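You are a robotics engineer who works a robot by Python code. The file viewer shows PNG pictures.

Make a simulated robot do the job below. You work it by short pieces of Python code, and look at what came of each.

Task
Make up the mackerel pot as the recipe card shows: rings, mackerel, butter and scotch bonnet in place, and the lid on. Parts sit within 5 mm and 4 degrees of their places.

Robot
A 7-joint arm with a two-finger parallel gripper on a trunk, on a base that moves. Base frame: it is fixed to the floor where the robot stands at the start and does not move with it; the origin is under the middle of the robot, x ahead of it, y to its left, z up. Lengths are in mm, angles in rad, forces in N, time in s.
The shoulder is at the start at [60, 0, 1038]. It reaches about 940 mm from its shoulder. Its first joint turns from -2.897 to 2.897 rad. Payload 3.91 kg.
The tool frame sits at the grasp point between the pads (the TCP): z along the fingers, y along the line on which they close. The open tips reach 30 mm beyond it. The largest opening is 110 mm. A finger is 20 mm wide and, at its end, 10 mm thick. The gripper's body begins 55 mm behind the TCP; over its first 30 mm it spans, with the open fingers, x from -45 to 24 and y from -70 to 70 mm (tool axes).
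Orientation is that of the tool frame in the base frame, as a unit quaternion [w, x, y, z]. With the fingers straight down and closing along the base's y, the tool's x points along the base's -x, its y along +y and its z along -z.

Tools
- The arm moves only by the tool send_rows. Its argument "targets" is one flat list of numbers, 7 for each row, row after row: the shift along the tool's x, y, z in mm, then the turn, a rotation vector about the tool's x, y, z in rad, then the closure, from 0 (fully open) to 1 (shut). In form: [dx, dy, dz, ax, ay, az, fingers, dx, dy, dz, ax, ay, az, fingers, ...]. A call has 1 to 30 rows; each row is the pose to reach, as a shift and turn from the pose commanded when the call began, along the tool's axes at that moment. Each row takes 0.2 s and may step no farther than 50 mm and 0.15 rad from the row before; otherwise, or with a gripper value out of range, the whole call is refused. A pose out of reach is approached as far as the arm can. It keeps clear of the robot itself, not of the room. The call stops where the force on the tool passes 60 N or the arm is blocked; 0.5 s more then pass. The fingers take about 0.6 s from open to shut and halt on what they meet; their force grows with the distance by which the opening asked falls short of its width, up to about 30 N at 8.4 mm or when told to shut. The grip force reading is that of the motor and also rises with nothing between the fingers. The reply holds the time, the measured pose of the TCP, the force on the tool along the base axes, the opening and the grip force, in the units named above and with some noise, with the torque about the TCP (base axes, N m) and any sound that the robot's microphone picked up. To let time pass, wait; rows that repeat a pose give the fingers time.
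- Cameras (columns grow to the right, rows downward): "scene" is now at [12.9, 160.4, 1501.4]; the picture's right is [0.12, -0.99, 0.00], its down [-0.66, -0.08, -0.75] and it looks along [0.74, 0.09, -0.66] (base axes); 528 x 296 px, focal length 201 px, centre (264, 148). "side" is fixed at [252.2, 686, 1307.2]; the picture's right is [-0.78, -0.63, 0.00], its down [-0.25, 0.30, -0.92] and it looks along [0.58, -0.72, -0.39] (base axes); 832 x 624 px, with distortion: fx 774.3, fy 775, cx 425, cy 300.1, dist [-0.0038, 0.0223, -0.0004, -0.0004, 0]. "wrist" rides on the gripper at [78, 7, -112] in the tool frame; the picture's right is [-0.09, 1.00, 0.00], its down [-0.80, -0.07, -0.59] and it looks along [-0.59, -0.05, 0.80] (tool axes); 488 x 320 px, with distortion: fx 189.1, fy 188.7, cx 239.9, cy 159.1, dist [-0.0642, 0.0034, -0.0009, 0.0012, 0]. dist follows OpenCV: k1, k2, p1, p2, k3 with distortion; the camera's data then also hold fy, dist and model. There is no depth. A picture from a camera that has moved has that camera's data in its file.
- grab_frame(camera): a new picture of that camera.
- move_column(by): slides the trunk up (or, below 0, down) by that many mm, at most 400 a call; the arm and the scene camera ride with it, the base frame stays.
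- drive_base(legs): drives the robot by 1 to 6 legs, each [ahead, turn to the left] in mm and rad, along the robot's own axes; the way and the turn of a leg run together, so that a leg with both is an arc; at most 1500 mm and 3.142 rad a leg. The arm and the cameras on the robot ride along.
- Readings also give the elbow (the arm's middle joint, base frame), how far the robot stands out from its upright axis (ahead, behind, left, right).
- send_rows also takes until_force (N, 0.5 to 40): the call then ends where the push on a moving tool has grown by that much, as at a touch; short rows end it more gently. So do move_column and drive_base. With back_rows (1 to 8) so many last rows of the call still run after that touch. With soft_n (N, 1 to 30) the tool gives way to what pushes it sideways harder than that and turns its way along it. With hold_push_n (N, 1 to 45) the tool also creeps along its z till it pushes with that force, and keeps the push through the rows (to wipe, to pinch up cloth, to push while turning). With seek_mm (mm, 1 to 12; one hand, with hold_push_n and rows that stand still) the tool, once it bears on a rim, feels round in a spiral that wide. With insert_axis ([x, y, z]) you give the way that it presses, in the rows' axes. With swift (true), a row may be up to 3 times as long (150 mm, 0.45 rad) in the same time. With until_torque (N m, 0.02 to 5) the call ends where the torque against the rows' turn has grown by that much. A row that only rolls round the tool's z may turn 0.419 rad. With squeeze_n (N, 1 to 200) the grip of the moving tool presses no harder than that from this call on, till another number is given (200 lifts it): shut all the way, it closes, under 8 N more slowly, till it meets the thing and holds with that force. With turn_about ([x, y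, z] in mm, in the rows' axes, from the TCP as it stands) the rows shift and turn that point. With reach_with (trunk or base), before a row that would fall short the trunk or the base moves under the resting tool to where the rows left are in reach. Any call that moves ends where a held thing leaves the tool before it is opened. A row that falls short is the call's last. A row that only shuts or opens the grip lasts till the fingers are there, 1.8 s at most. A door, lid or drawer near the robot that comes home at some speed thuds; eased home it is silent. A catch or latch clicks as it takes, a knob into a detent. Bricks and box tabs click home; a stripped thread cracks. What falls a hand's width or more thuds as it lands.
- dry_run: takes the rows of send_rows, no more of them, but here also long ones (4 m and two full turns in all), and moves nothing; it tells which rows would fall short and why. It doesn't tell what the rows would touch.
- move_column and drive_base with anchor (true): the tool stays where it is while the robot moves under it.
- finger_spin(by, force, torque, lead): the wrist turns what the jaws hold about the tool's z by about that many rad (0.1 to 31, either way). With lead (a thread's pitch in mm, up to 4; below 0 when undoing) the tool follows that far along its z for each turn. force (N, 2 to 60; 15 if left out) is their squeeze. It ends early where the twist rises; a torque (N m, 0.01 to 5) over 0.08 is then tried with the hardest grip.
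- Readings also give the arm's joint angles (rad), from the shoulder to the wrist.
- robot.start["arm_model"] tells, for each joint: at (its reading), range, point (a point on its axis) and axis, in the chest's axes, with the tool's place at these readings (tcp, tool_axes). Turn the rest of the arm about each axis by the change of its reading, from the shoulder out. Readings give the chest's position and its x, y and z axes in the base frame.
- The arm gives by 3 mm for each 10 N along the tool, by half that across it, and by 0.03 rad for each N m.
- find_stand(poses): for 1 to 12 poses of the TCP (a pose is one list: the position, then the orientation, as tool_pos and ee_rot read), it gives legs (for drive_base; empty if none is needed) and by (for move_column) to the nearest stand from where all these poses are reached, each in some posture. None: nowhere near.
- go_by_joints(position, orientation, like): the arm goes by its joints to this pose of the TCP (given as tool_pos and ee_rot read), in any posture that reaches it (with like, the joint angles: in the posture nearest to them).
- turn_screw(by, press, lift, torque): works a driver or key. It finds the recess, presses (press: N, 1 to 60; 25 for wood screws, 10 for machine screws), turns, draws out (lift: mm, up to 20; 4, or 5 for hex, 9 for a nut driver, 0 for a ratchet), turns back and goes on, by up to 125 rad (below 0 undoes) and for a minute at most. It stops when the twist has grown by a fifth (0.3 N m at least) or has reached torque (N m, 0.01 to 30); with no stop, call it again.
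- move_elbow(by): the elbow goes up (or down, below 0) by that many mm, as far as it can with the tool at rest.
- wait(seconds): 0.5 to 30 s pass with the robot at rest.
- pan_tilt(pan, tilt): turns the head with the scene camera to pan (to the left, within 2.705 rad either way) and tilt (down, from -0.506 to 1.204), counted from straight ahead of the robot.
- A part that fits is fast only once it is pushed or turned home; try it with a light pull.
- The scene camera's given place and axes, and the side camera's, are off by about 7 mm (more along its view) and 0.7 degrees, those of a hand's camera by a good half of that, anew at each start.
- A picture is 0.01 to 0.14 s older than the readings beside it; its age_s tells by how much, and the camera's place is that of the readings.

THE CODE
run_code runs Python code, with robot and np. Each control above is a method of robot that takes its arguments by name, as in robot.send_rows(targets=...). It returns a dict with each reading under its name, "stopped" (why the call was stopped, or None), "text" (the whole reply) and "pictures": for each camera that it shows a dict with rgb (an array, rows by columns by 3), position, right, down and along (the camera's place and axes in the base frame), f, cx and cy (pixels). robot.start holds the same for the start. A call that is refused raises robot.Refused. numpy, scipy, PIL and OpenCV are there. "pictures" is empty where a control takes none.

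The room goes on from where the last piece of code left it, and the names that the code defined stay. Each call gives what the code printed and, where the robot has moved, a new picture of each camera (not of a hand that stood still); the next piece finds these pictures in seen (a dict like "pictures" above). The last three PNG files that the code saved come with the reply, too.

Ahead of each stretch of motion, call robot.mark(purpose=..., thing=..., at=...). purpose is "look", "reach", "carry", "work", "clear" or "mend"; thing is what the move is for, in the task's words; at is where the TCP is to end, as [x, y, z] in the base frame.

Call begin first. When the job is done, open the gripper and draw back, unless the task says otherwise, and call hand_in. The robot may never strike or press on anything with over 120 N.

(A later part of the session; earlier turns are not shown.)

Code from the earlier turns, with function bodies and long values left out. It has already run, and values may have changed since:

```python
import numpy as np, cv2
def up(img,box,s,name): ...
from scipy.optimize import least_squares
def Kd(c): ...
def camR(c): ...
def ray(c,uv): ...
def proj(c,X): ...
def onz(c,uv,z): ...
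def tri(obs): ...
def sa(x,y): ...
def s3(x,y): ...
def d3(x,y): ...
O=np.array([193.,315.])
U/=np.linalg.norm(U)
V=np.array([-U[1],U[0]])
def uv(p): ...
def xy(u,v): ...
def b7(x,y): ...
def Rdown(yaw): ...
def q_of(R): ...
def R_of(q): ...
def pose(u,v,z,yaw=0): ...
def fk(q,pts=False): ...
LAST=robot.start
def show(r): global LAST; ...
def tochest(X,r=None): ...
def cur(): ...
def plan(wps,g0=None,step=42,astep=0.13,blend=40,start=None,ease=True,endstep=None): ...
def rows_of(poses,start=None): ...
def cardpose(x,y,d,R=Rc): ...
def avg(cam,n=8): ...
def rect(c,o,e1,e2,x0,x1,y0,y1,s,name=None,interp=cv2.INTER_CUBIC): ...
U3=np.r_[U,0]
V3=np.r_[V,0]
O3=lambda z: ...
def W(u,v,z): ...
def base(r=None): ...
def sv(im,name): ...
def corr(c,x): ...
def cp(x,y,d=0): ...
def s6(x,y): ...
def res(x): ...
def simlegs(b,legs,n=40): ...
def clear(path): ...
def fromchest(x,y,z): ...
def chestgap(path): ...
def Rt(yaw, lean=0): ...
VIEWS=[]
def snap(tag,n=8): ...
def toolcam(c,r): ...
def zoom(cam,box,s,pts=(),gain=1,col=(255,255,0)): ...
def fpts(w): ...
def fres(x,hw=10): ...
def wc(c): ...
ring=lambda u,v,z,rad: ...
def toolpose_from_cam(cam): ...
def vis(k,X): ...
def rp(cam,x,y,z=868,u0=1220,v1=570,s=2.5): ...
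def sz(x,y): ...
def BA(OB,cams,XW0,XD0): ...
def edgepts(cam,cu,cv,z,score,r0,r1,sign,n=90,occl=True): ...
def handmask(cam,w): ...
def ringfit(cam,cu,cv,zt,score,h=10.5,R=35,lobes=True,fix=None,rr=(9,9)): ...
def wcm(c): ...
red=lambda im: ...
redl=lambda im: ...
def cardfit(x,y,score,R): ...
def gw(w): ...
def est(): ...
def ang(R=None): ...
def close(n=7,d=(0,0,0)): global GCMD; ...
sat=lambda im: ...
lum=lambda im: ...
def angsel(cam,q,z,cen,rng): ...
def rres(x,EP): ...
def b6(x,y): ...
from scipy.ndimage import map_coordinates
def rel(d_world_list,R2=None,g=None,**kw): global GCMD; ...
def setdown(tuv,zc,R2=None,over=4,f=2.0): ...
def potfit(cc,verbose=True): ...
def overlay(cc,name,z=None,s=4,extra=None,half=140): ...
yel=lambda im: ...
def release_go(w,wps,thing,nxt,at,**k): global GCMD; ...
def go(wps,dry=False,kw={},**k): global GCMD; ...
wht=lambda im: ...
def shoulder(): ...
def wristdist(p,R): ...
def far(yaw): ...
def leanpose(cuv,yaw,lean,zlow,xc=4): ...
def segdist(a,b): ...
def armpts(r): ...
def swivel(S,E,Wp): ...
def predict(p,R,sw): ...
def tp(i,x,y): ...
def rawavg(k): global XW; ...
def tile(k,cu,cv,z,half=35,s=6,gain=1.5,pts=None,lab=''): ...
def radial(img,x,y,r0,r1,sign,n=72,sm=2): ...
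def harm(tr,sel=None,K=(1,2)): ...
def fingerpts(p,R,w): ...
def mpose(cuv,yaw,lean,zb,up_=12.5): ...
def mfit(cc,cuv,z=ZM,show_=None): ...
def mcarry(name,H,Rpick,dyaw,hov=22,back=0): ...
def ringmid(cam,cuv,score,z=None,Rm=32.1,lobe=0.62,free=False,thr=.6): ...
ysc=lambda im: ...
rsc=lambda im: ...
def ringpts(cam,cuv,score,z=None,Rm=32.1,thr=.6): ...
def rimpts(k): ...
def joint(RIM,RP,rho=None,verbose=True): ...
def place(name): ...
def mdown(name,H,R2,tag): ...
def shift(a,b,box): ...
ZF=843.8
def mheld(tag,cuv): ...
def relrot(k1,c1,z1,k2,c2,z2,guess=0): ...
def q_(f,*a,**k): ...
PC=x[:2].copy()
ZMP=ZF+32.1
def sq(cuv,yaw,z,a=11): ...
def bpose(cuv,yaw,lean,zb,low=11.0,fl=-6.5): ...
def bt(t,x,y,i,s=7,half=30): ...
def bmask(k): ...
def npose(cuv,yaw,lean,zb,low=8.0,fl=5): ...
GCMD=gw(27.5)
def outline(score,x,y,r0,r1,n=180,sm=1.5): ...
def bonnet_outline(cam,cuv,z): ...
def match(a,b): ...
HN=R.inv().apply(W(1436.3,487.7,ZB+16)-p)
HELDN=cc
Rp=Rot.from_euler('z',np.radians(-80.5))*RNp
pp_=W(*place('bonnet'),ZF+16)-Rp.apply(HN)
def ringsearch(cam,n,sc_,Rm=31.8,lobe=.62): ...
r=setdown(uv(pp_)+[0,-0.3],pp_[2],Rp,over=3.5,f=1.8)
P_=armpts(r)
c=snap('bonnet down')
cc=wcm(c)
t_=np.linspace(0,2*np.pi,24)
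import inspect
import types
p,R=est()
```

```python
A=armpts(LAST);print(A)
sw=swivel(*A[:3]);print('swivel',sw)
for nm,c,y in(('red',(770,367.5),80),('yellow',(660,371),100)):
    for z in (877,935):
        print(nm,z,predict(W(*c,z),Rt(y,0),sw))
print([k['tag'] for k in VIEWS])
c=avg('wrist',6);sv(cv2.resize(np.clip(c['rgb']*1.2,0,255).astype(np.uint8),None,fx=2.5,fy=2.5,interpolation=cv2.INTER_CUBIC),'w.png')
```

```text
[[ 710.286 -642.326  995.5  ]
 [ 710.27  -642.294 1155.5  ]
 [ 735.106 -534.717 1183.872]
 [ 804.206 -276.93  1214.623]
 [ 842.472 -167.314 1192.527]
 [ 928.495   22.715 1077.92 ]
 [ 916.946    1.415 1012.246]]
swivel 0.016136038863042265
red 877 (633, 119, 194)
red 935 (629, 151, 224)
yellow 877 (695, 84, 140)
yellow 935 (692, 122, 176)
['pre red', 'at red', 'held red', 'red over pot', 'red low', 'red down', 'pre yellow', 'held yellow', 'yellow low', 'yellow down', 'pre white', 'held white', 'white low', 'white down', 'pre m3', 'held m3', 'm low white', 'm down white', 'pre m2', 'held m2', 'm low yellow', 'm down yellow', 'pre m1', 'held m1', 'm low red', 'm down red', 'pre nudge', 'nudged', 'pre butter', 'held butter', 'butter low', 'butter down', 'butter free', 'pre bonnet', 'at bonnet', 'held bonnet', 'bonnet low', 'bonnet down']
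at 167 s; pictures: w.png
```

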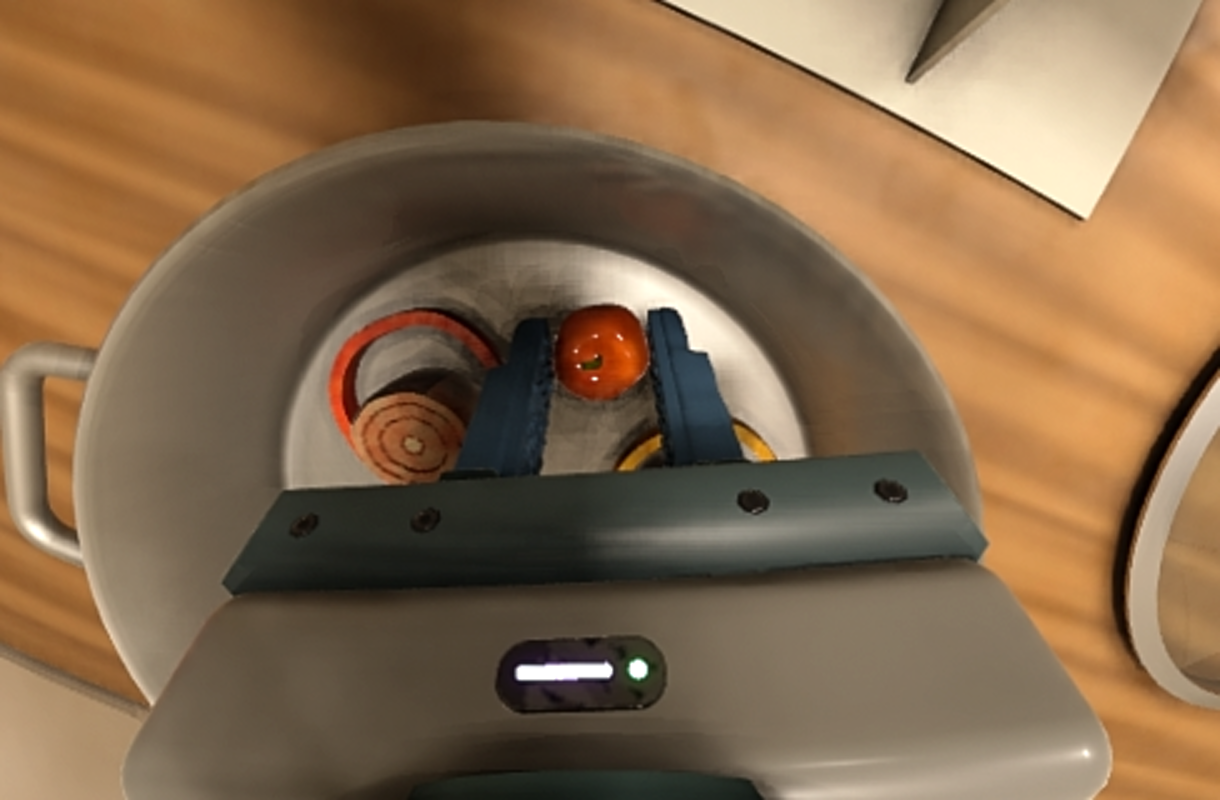

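```python
p,R=est()
up=p+[0,0,52]
tgt=W(770,367.5,925)
robot.mark(purpose='clear',thing='scotch bonnet',at=[float(x) for x in up])
r=show(robot.send_rows(targets=[0,0,0,0,0,0,gw(41)]));GCMD=gw(41)
robot.mark(purpose='mend',thing='red pepper ring',at=[float(x) for x in tgt])
r=go([(up,R,gw(41)),(W(755,360,938),Rt(65,-4),gw(75)),(tgt,Rt(80,0),gw(82))],blend=18)
k=snap('pre mend red');cc=wcm(k)
print(ang(est()[1]),uv(est()[0]),est()[0][2])
potfit(cc)
for n,s_ in(('red',rsc),('yellow',ysc)): print(n,ringsearch(cc,n,s_))
overlay(cc,'ov.png')
```

```text
t 167.6 stopped None | tcp [893.9 -40.2 884.1] uv [712.101 332.174] | F [0.5, -1.0, 0.2] w 40.9 gf 0.1
   base uv [1068.447 -247.382] head rel u 1.5735 chest [663.2, -679.5, 1155.4] [1072.663 -243.953] out [706.0, 257.0, 444.0, 258.0] q [-0.675, 1.321, -0.248, 0.777, 0.298, 1.421, 0.059] elbow [804.7, -278.2, 1213.9] snd []
t 170.1 stopped None | tcp [959.1 -64.6 926. ] uv [771.544 368.408] | F [-0.6, 0.6, -0.3] w 81.9 gf 0.0
   base uv [1068.447 -247.382] head rel u 1.5735 chest [663.3, -679.4, 1155.4] [1072.646 -243.813] out [674.0, 257.0, 354.0, 258.0] q [-0.525, 1.002, -0.052, 1.276, 0.065, 0.871, -0.935] elbow [835.3, -328.2, 1330.6] snd []
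{'yaw': np.float64(79.82), 'lean': np.float64(0.01), 'roll': np.float64(-0.4)} [771.411 368.626] 925.4384394249903
pot z 914.3 [716.142 401.016] n 92 med 0.1
pot z 843.8 [714.079 404.484] n 99 med 0.44
red (array([ 7.8 , -4.57]), 74, np.float64(0.16))
yellow (array([-5.16, -0.97]), 33, np.float64(0.12))
at 170 s; pictures: scene, wrist, side, ov.png
```

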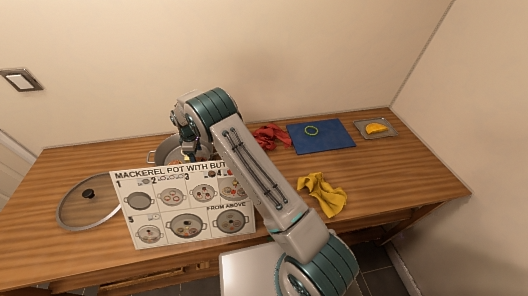

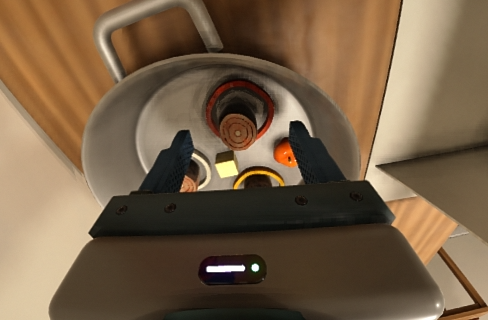

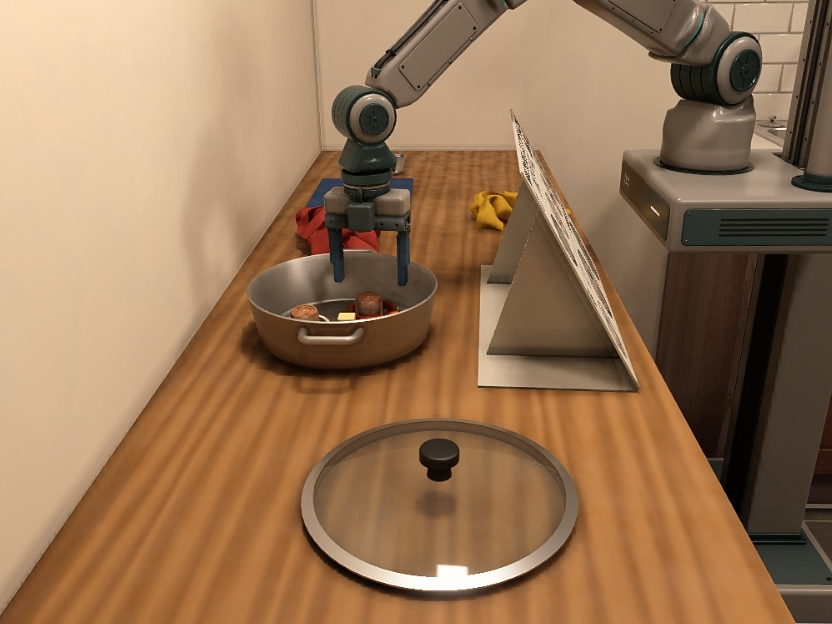

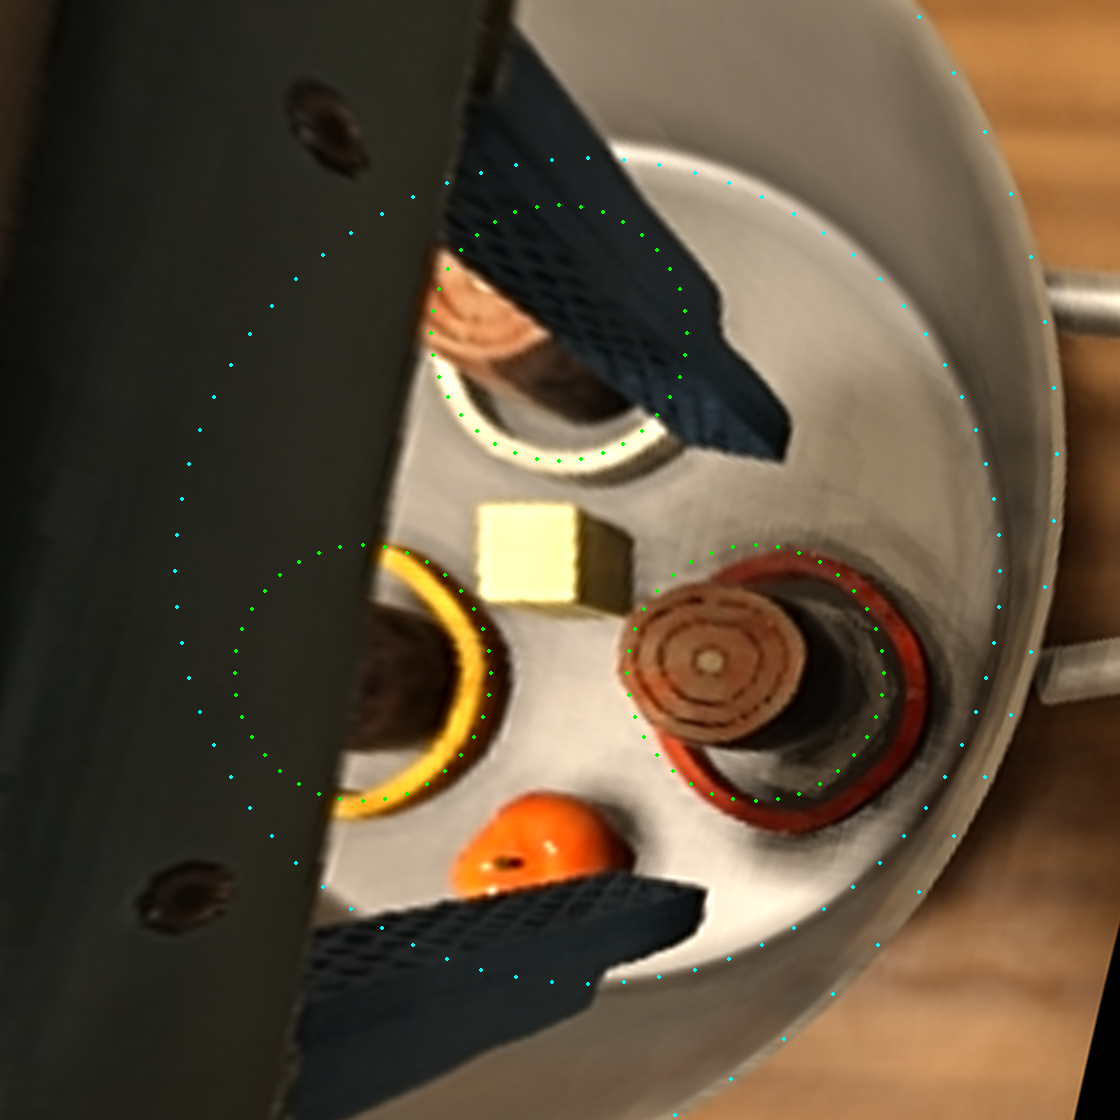

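```python
def lobefit(cam,cuv,score,z=None,Rm=31.8,thr=.6):
    z=ZF+10.2 if z is None else z
    im=score(cam.get('rgbf',cam['rgb']).astype(np.float32));out=[];rs=np.arange(Rm-9,Rm+9,.2)
    for t in np.linspace(0,2*np.pi,120,endpoint=False):
        Pw=np.c_[O+np.outer(cuv[0]+rs*np.cos(t),U)+np.outer(cuv[1]+rs*np.sin(t),V),np.full(len(rs),z)];q=proj(cam,Pw)
        if q.min()<1 or q[:,0].max()>im.shape[1]-2 or q[:,1].max()>im.shape[0]-2: continue
        if 'mask' in cam and cam['mask'][q[:,1].astype(int),q[:,0].astype(int)].any(): continue
        pr=map_coordinates(im,[q[:,1],q[:,0]],order=1);lo=np.percentile(pr,25);w=np.clip(pr-(lo+(pr.max()-lo)*thr),0,None)
        wd=(w>0).sum()*.2
        if 2.5<wd<6.5 and w[0]==0 and w[-1]==0: out.append((t,(w*rs).sum()/w.sum()))
    t,r_=np.array(out).T;Pp=np.c_[r_*np.cos(t),r_*np.sin(t)]
    def res(x):
        d=Pp-x[:2];a=np.arctan2(d[:,1],d[:,0]);return np.hypot(*d.T)-x[2]-x[3]*np.cos(4*a)-x[4]*np.sin(4*a)
    s=least_squares(res,[0,0,Rm,.5,0],loss='cauchy',f_scale=.3);x=s.x
    print('centre',(np.array(cuv)+x[:2]).round(2),'R %.2f lobe %.2f at %.1f n %d med %.2f'%(x[2],np.hypot(x[3],x[4]),np.degrees(np.arctan2(x[4],x[3]))/4,len(t),np.median(abs(s.fun))))
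    return np.array(cuv)+x[:2],np.degrees(np.arctan2(x[4],x[3]))/4
cr,ar=lobefit(cc,place('red')+[7.8,-4.6],rsc)
x,_=ringfit(cc,*cr,ZF+10.2,rsc)
VW={k['tag']:k for k in VIEWS}
for t in('bonnet low','bonnet down','butter free'):
    c2=wcm(VW[t])
    try:
        print(t,potfit(c2,False));lobefit(c2,(770,367.5),rsc)
    except Exception as e: print(t,e)
print(place('red'),mfit(cc,place('red'),ZMP))
sv(np.hstack([tile(cc,*cr,ZF+10.2,half=50,s=6,gain=1.8),tile(cc,*place('bonnet'),ZF+20,half=50,s=6)]),'t.png')
```

```text
centre [771.4  368.19] R 31.94 lobe 0.64 at -1.5 n 98 med 0.14
centre [769.396 368.83 ] R 34.16 lobe 0.57 at -4.3 deg wall 2.90  rms 0.71 n 155
bonnet low [array([714.004, 401.212]), array([714.502, 402.387])]
centre [769.27 368.25] R 32.45 lobe 0.64 at -5.5 n 73 med 0.11
bonnet down [array([714.383, 400.552]), array([715.041, 401.897])]
centre [769.94 367.4 ] R 32.12 lobe 0.57 at -2.1 n 54 med 0.10
butter free [array([715.147, 400.201]), array([715.498, 402.324])]
centre [770.29 367.61] R 32.08 lobe 0.62 at -2.4 n 69 med 0.16
centre [763.768 372.178] r 60.3 88.9 axis [-4.5 -4.2] ecc 5.5 6.8
[763.638 372.714] (array([763.768, 372.178]), [np.float64(-4.547518231235043), np.float64(-4.229417118579436)])
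at 170 s; pictures: t.png
```

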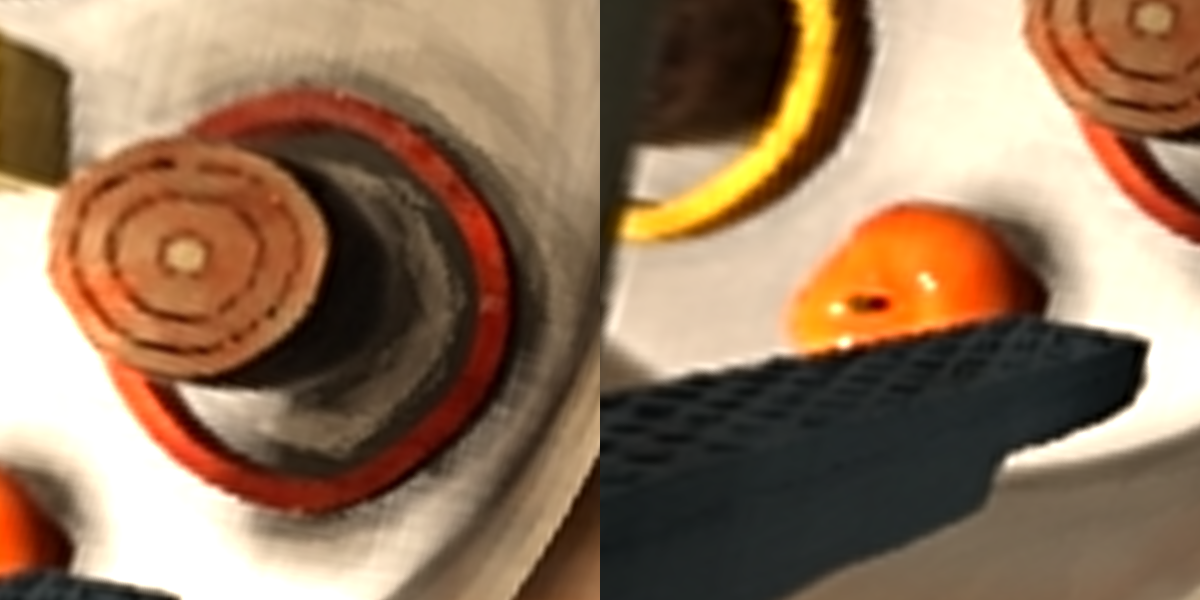

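```python
p,R=est();d=W(771.0,368.0,877.3)-p
robot.mark(purpose='mend',thing='red pepper ring',at=[float(x) for x in p+d])
fr=[.3,.62,.85,1.]
r=rel([d*f for f in fr],Rt(80,0))
k=snap('at mend red');cc=wcm(k);p,R=est();print(uv(p),p[2],ang(R));potfit(cc);lobefit(cc,cr,rsc)
if not r['stopped'] and abs(r['contact_force'][2])<2.5:
    r=close(6)
    k=snap('held mend red');cc=wcm(k);p,R=est();print(uv(p),p[2],ang(R));potfit(cc);lobefit(cc,cr,rsc);mfit(cc,place('red'),ZMP)
overlay(cc,'ov.png')
```

```text
t 171.3 stopped None | tcp [958.3 -64.6 877.9] uv [771.05  367.779] | F [-0.2, 0.0, -0.4] w 81.9 gf 0.1
   base uv [1068.447 -247.382] head rel u 1.5735 chest [663.2, -679.5, 1155.9] [1072.663 -243.953] out [673.0, 257.0, 355.0, 258.0] q [-0.539, 1.084, -0.073, 1.264, 0.089, 0.796, -0.948] elbow [839.9, -313.4, 1301.8] snd []
[770.609 368.05 ] 877.7590497848703 {'yaw': np.float64(79.92), 'lean': np.float64(-0.01), 'roll': np.float64(0.14)}
pot z 914.3 [715.543 400.74 ] n 67 med 0.06
pot z 843.8 [712.825 405.662] n 81 med 0.36
centre [771.03 368.11] R 31.86 lobe 0.63 at -2.3 n 72 med 0.10
t 172.6 stopped None | tcp [958.6 -64.6 877.4] uv [771.236 368.015] | F [0.2, 0.0, 1.5] w 69.0 gf 4.3
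   base uv [1068.447 -247.382] head rel u 1.5735 chest [663.3, -679.6, 1155.9] [1072.803 -243.936] out [673.0, 257.0, 354.0, 258.0] q [-0.538, 1.086, -0.072, 1.262, 0.087, 0.796, -0.953] elbow [838.6, -310.9, 1299.0] snd []
[770.773 368.37 ] 876.7418464695693 {'yaw': np.float64(80.25), 'lean': np.float64(-0.05), 'roll': np.float64(0.03)}
pot z 914.3 [715.463 400.675] n 66 med 0.11
pot z 843.8 [714.091 402.241] n 93 med 0.66
centre [770.89 368.31] R 31.53 lobe 0.76 at -1.6 n 65 med 0.15
centre [763.942 372.108] r 59.5 89.2 axis [-1.5 -0.1] ecc 5.1 6.9
at 173 s; pictures: scene, wrist, side, ov.png
```

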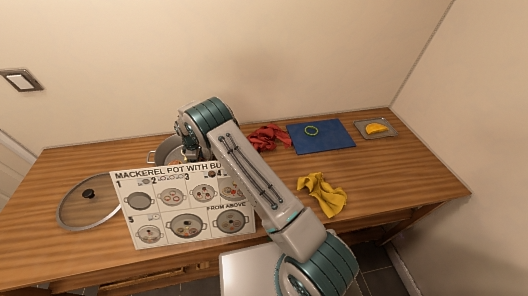

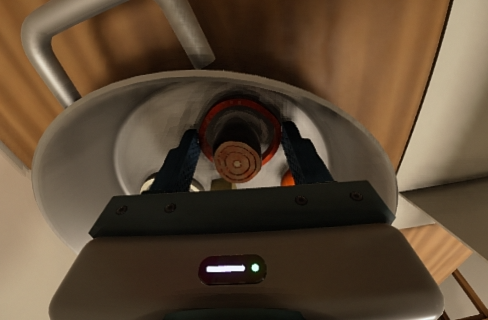

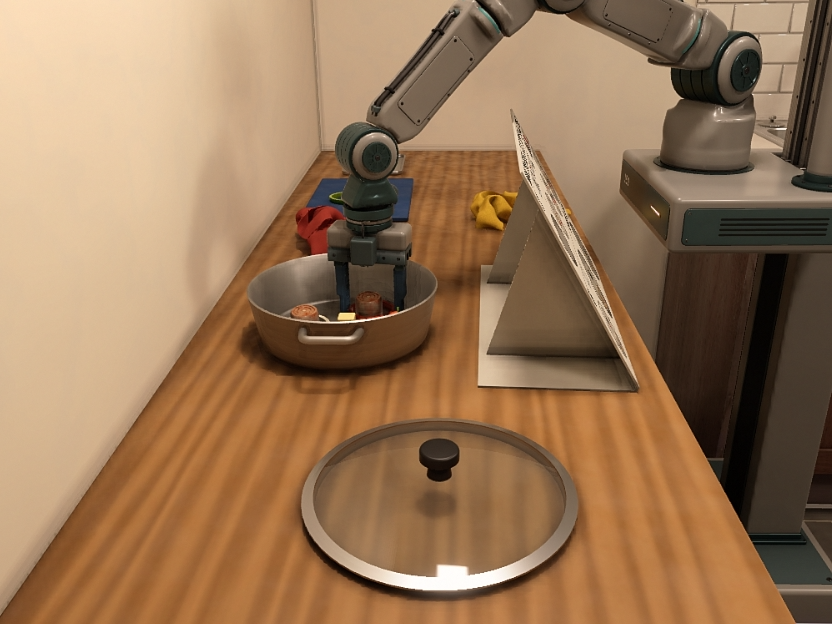

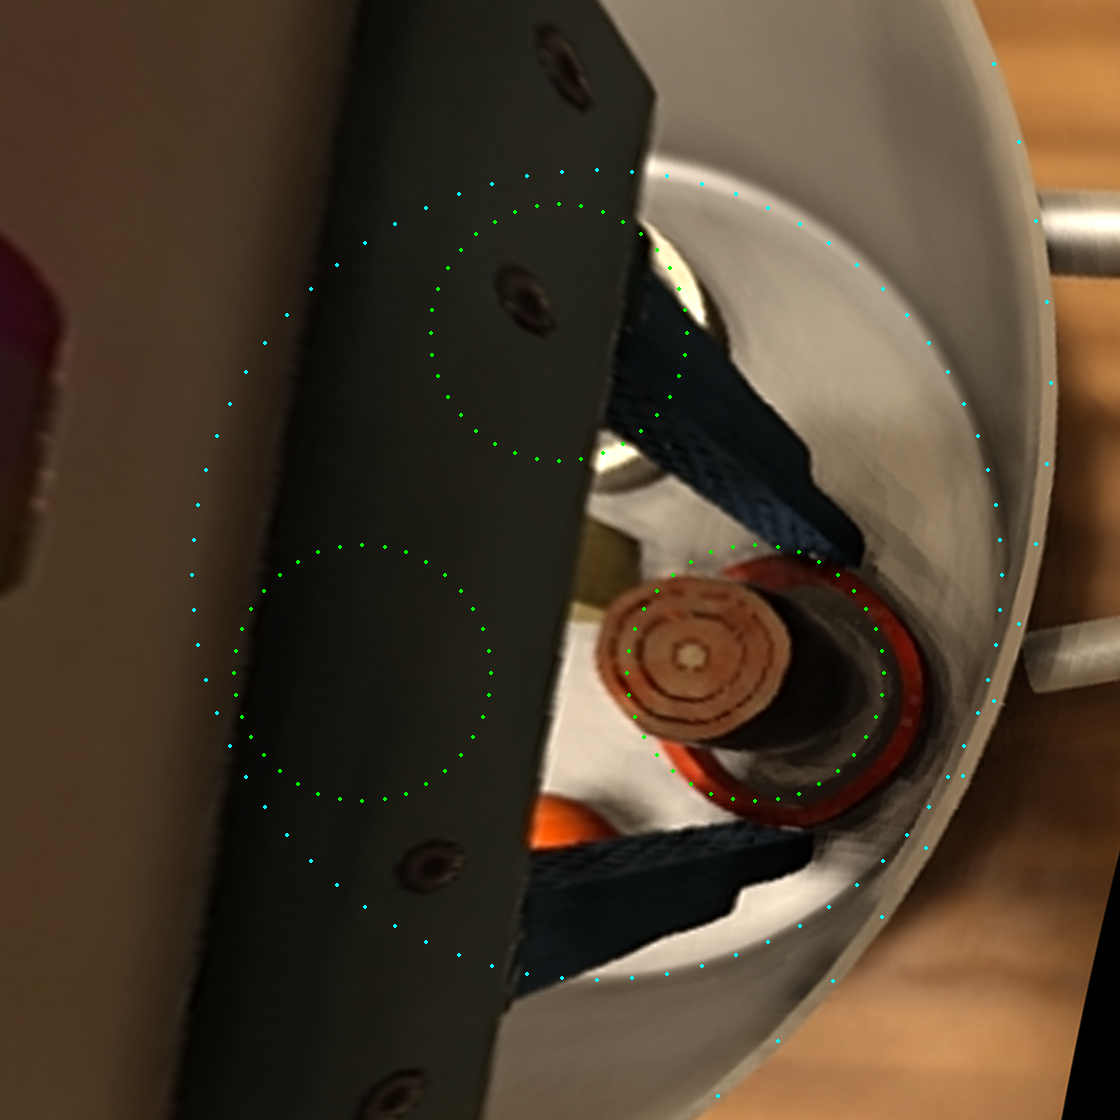

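```python
p,R=est();d=U3*-6.7+V3*4.4
robot.mark(purpose='mend',thing='red pepper ring',at=[float(x) for x in p+d])
r=rel([d*.5+[0,0,.6],d+[0,0,.3]],Rt(82.0,0))
k=snap('mended red');cc=wcm(k);p,R=est();print(uv(p),p[2],ang(R));potfit(cc);lobefit(cc,place('red'),rsc);mfit(cc,place('red'),ZMP);print(place('red'))
overlay(cc,'ov.png')
```

```text
t 173.4 stopped None | tcp [957.  -56.1 877.9] uv [763.561 372.003] | F [1.4, 0.3, -0.7] w 68.7 gf 3.8
   base uv [1068.447 -247.382] head rel u 1.5735 chest [663.2, -679.5, 1155.9] [1072.663 -243.953] out [677.0, 257.0, 362.0, 258.0] q [-0.541, 1.101, -0.065, 1.223, 0.079, 0.82, -0.965] elbow [835.0, -312.3, 1293.0] snd []
[763.986 372.429] 877.2877944145434 {'yaw': np.float64(81.78), 'lean': np.float64(-0.14), 'roll': np.float64(0.05)}
pot z 914.3 [715.847 400.915] n 69 med 0.16
pot z 843.8 [714.395 402.139] n 117 med 0.31
centre [763.85 372.5 ] R 31.68 lobe 0.67 at -0.3 n 67 med 0.19
centre [764.457 372.217] r 59.6 90.0 axis [-1.2 -2.9] ecc 5.2 8.3
[763.638 372.714]
at 173 s; pictures: scene, wrist, side, ov.png
```

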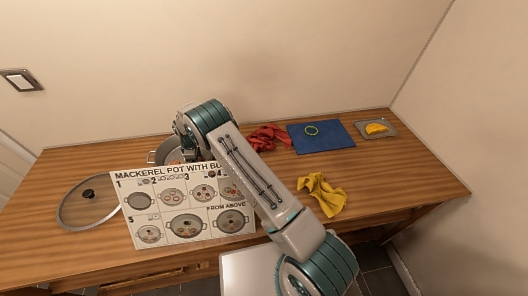

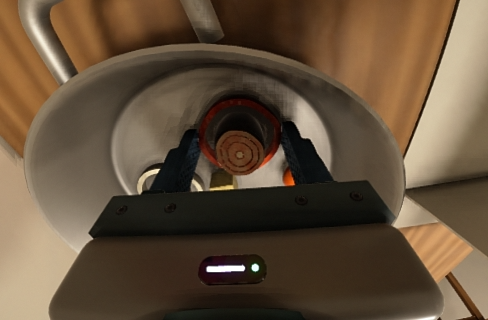

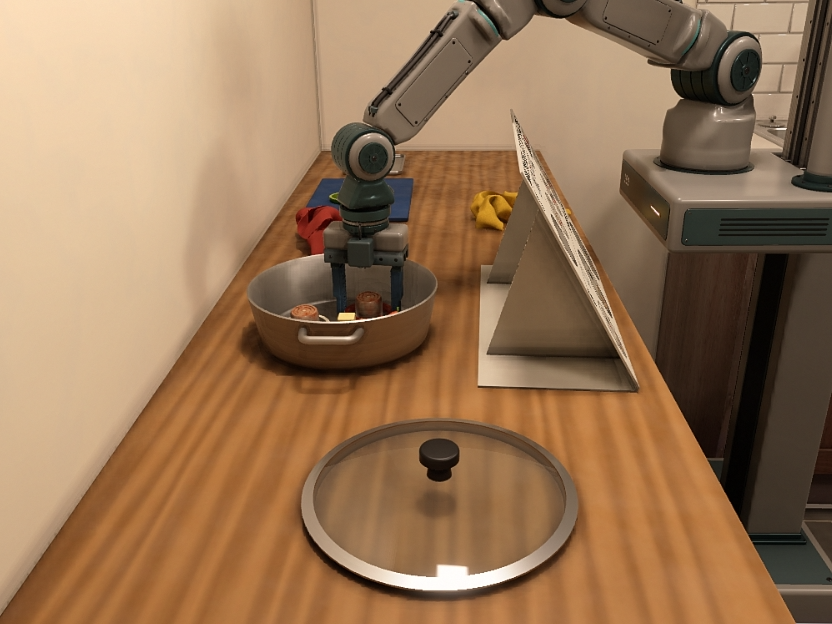

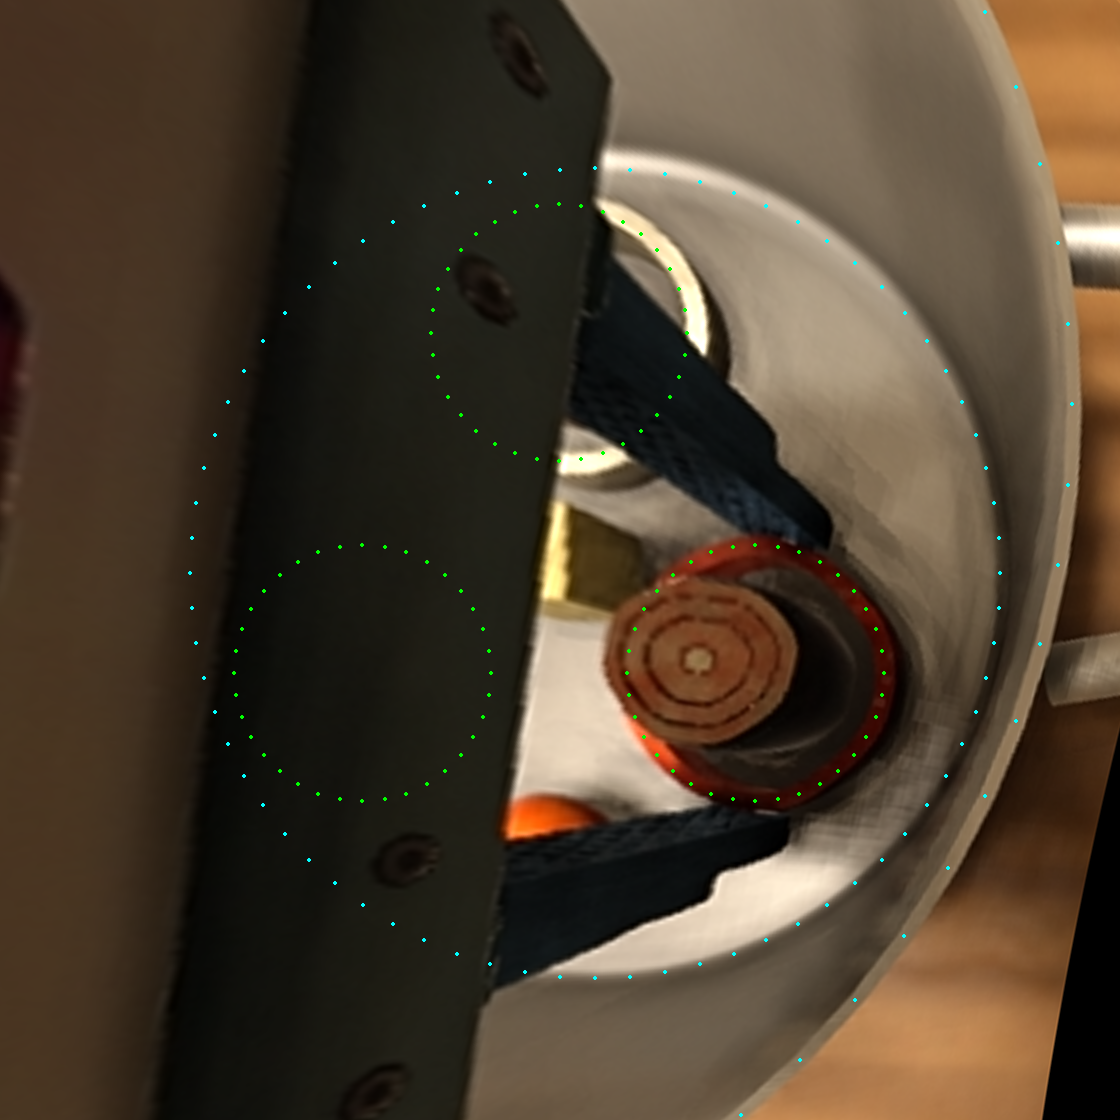

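```python
p,R=est()
up=p+[0,0,50]
tgt=W(660.0,371.5,922)
robot.mark(purpose='clear',thing='red pepper ring',at=[float(x) for x in up])
r=show(robot.send_rows(targets=[0,0,0,0,0,0,gw(81)]));GCMD=gw(81)
robot.mark(purpose='mend',thing='yellow pepper ring',at=[float(x) for x in tgt])
r=go([(up,R,gw(81)),(W(690,372,932),Rt(94,0),gw(81)),(tgt,Rt(98,0),gw(81))],blend=16)
k=snap('pre mend yellow');cc=wcm(k)
print(ang(est()[1]),uv(est()[0]),est()[0][2])
potfit(cc)
for n,s_ in(('red',rsc),('yellow',ysc)): print(n,place(n),ringsearch(cc,n,s_))
lobefit(cc,place('red'),rsc);cy_,ay_=lobefit(cc,place('yellow')+[-5.5,-1.5],ysc)
for n in('red','yellow'): mfit(cc,place(n),ZMP)
overlay(cc,'ov.png')
```

```text
t 174.0 stopped None | tcp [958.2 -56.3 876.9] uv [764.459 372.824] | F [0.7, -0.9, 0.1] w 80.5 gf 0.0
   base uv [1068.447 -247.382] head rel u 1.5735 chest [663.2, -679.5, 1155.9] [1072.663 -243.953] out [677.0, 257.0, 362.0, 258.0] q [-0.539, 1.1, -0.065, 1.225, 0.079, 0.819, -0.967] elbow [841.7, -314.0, 1294.5] snd []
t 175.7 stopped None | tcp [892.1  26.1 921.4] uv [658.829 371.683] | F [-0.4, -0.2, -0.1] w 80.5 gf 0.0
   base uv [1068.447 -247.382] head rel u 1.5735 chest [663.1, -679.5, 1155.9] [1072.601 -244.032] out [676.0, 257.0, 468.0, 258.0] q [-0.635, 1.192, 0.003, 0.876, -0.002, 1.073, -1.07] elbow [807.4, -288.5, 1263.0] snd []
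{'yaw': np.float64(98.02), 'lean': np.float64(0.11), 'roll': np.float64(0.0)} [658.682 371.502] 921.7425193721422
pot z 914.3 [714.557 400.415] n 48 med 0.21
pot z 843.8 [714.737 402.751] n 125 med 0.12
red [763.638 372.714] (array([-1.23, -0.24]), 39, np.float64(0.12))
yellow [665.604 372.714] (array([-5.33, -0.47]), 87, np.float64(0.13))
centre [763.35 372.48] R 32.57 lobe 0.75 at -2.6 n 41 med 0.14
centre [660.27 372.24] R 31.83 lobe 0.59 at 2.3 n 113 med 0.13
centre [754.29  364.985] r 51.4 73.2 axis [ 4.1 10.4] ecc 2.9 8.3
centre [665.7   371.996] r 59.6 89.1 axis [-2.5  1.5] ecc 5.3 6.8
at 176 s; pictures: scene, wrist, side, ov.png
```

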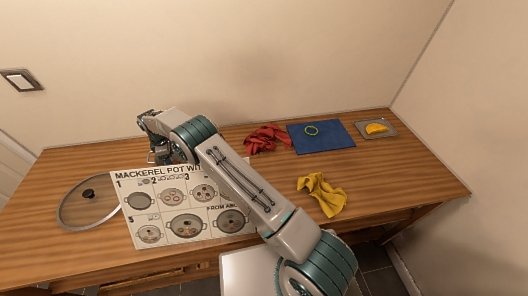

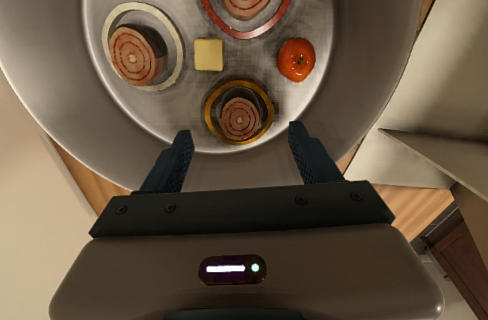

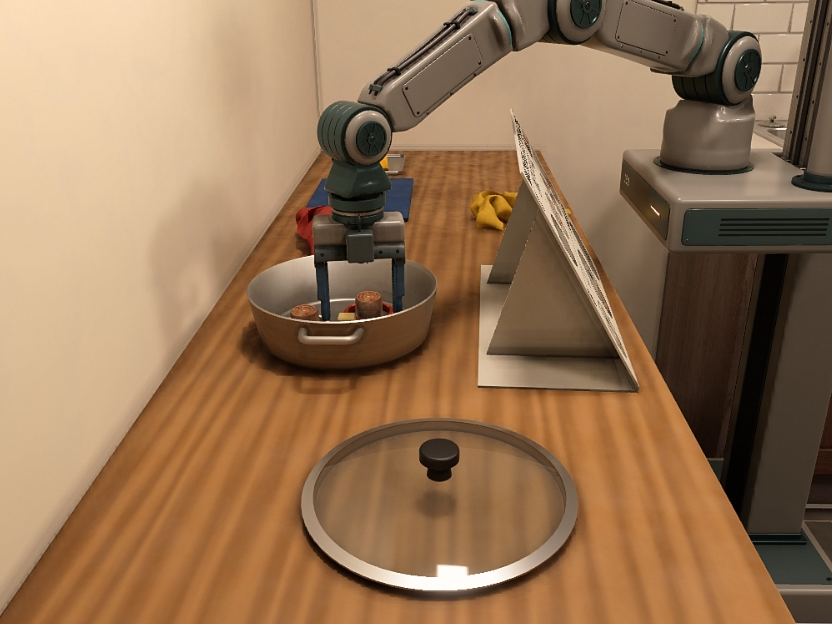

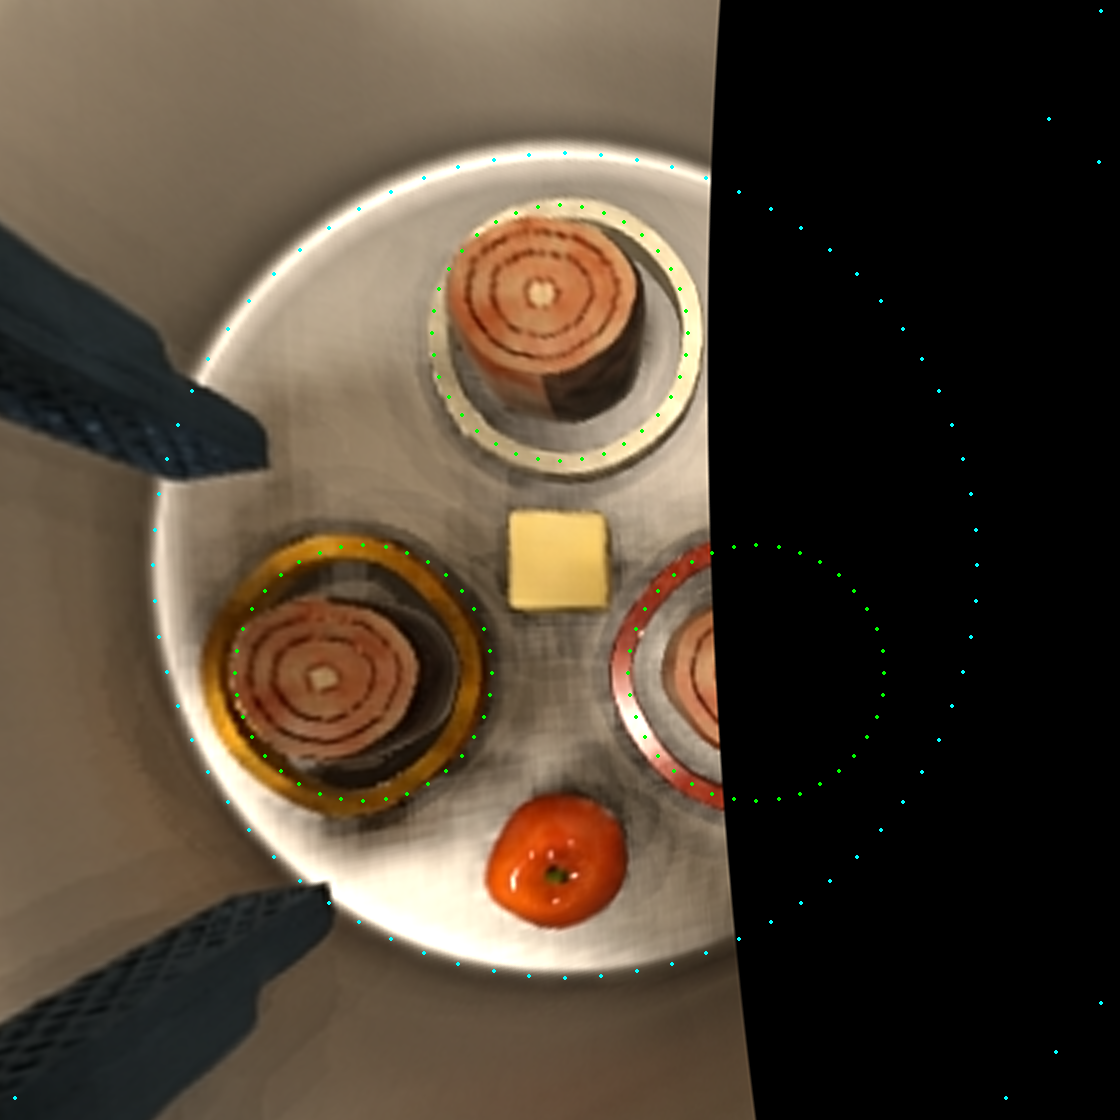

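```python
kk=VIEWS[-1];cc=wcm(kk)
print('white',ringmid(cc,place('white'),lambda a:a[...,2],Rm=32.3,lobe=0));mfit(cc,place('white'),ZMP);print(place('white'),place('bonnet'),PC)
t=np.linspace(0,2*np.pi,36,endpoint=False)
cb=np.array([W(place('bonnet')[0]+16*np.cos(a),place('bonnet')[1]+16*np.sin(a),ZF+20) for a in t])
sv(np.hstack([tile(cc,*PC,ZF+22,half=25,s=10,gain=1.2,pts=sq(PC,0,ZF+22)),tile(cc,*place('bonnet'),ZF+20,half=25,s=10,gain=1.2,pts=cb)]),'t.png')
p,R=est();d=W(660.3,372.2,877.3)-p
robot.mark(purpose='mend',thing='yellow pepper ring',at=[float(x) for x in p+d])
r=rel([d*f for f in [.3,.62,.85,1.]],Rt(98,0))
k=snap('at mend yellow');cc=wcm(k);p,R=est();print(uv(p),p[2],ang(R));potfit(cc);lobefit(cc,cy_,ysc)
if not r['stopped'] and abs(r['contact_force'][2])<2.5 and np.linalg.norm(uv(p)-cy_)<3:
    r=close(6)
    k=snap('held mend yellow');cc=wcm(k);p,R=est();print(uv(p),p[2],ang(R));potfit(cc);lobefit(cc,cy_,ysc);mfit(cc,place('yellow'),ZMP)
overlay(cc,'ov.png')
```

```text
white (array([ 1.34, -0.56, 31.97]), 40, np.float64(0.14))
centre [713.57  456.159] r 59.6 89.4 axis [ 1.3 -3. ] ecc 4.6 6.7
[714.621 457.614] [715.137 327.116] [714.621 401.014]
t 176.9 stopped None | tcp [893.6  26.  878.9] uv [659.833 372.802] | F [0.2, -0.6, 0.3] w 80.5 gf 0.0
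   base uv [1068.447 -247.382] head rel u 1.5735 chest [663.3, -679.4, 1155.9] [1072.646 -243.813] out [677.0, 257.0, 466.0, 258.0] q [-0.63, 1.265, 0.007, 0.852, -0.005, 1.021, -1.072] elbow [810.7, -281.4, 1234.5] snd []
[659.626 372.651] 878.2612029524382 {'yaw': np.float64(98.02), 'lean': np.float64(0.2), 'roll': np.float64(0.07)}
pot z 914.3 [713.157 401.549] n 31 med 0.09
pot z 843.8 [712.327 402.572] n 119 med 0.32
centre [658.83 371.98] R 32.02 lobe 0.74 at 3.1 n 76 med 0.15
t 178.2 stopped None | tcp [893.8  25.5 878.8] uv [660.35  372.651] | F [0.0, 0.8, 0.7] w 68.6 gf 5.1
   base uv [1068.447 -247.382] head rel u 1.5735 chest [663.2, -679.5, 1155.9] [1072.663 -243.953] out [677.0, 257.0, 465.0, 258.0] q [-0.628, 1.265, 0.007, 0.853, -0.007, 1.021, -1.072] elbow [811.6, -281.6, 1233.9] snd []
[660.135 372.504] 878.089688887276 {'yaw': np.float64(98.02), 'lean': np.float64(0.11), 'roll': np.float64(0.02)}
pot z 914.3 [713.508 401.596] n 32 med 0.08
pot z 843.8 [712.415 402.721] n 118 med 0.28
centre [659.38 372.14] R 31.92 lobe 0.83 at 2.0 n 71 med 0.23
centre [664.432 371.691] r 59.5 89.3 axis [-2.6  0.7] ecc 4.8 7.1
at 178 s; pictures: scene, wrist, side, t.png, ov.png
```

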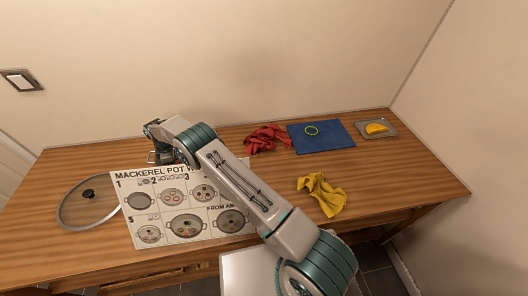

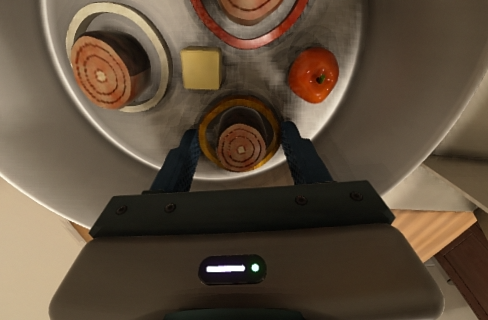

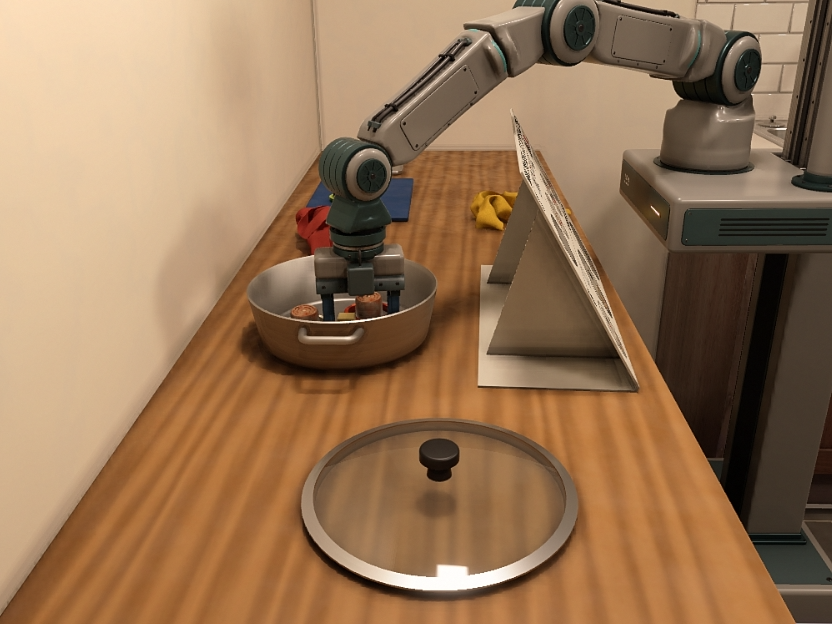

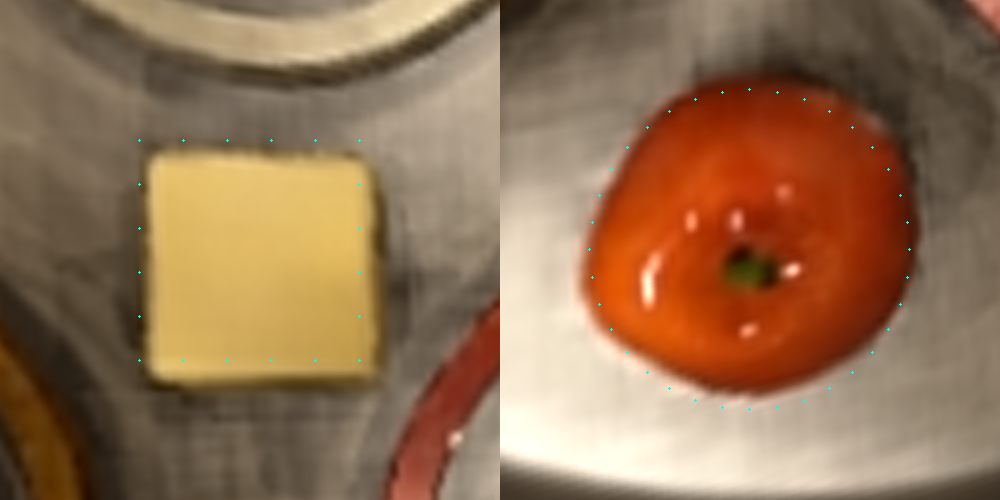

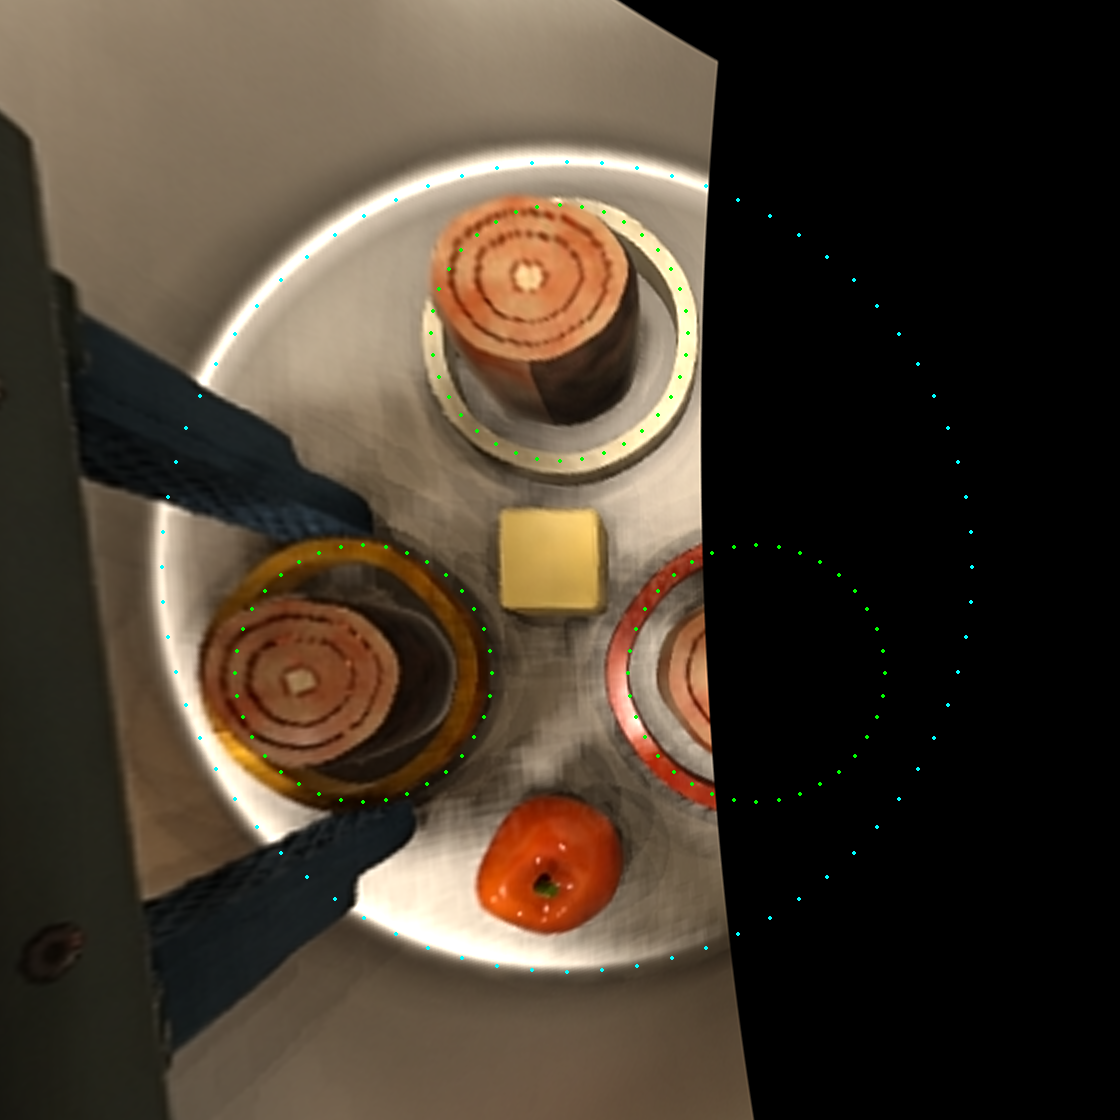

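```python
p,R=est();d=U3*5.1+V3*1.0
robot.mark(purpose='mend',thing='yellow pepper ring',at=[float(x) for x in p+d])
r=rel([d*.5+[0,0,.4],d],Rt(95.8,0))
k=snap('mended yellow');cc=wcm(k);p,R=est();print(uv(p),p[2],ang(R));potfit(cc);lobefit(cc,place('yellow'),ysc);mfit(cc,place('yellow'),ZMP);print(place('yellow'))
mfit(cc,place('white'),ZMP)
overlay(cc,'ov.png')
```

```text
t 179.0 stopped None | tcp [897.5  21.3 877.5] uv [665.939 372.969] | F [-0.2, 0.4, 1.3] w 68.6 gf 4.6
   base uv [1068.447 -247.382] head rel u 1.5735 chest [663.3, -679.5, 1155.9] [1072.724 -243.874] out [678.0, 257.0, 461.0, 258.0] q [-0.625, 1.26, 0.002, 0.866, 0.0, 1.014, -1.045] elbow [810.9, -283.1, 1235.4] snd []
[665.7   372.621] 877.2067278766654 {'yaw': np.float64(95.93), 'lean': np.float64(0.1), 'roll': np.float64(0.03)}
pot z 914.3 [716.98  400.979] n 33 med 0.27
pot z 843.8 [713.813 401.398] n 105 med 0.2
centre [665.51 372.36] R 31.55 lobe 0.59 at -0.4 n 55 med 0.14
centre [665.771 370.415] r 59.1 88.6 axis [-1.1 -0.5] ecc 4.9 7.2
[665.604 372.714]
centre [713.387 454.381] r 59.8 89.2 axis [ 1.5 -2.1] ecc 4.6 6.8
at 179 s; pictures: scene, wrist, side, ov.png
```

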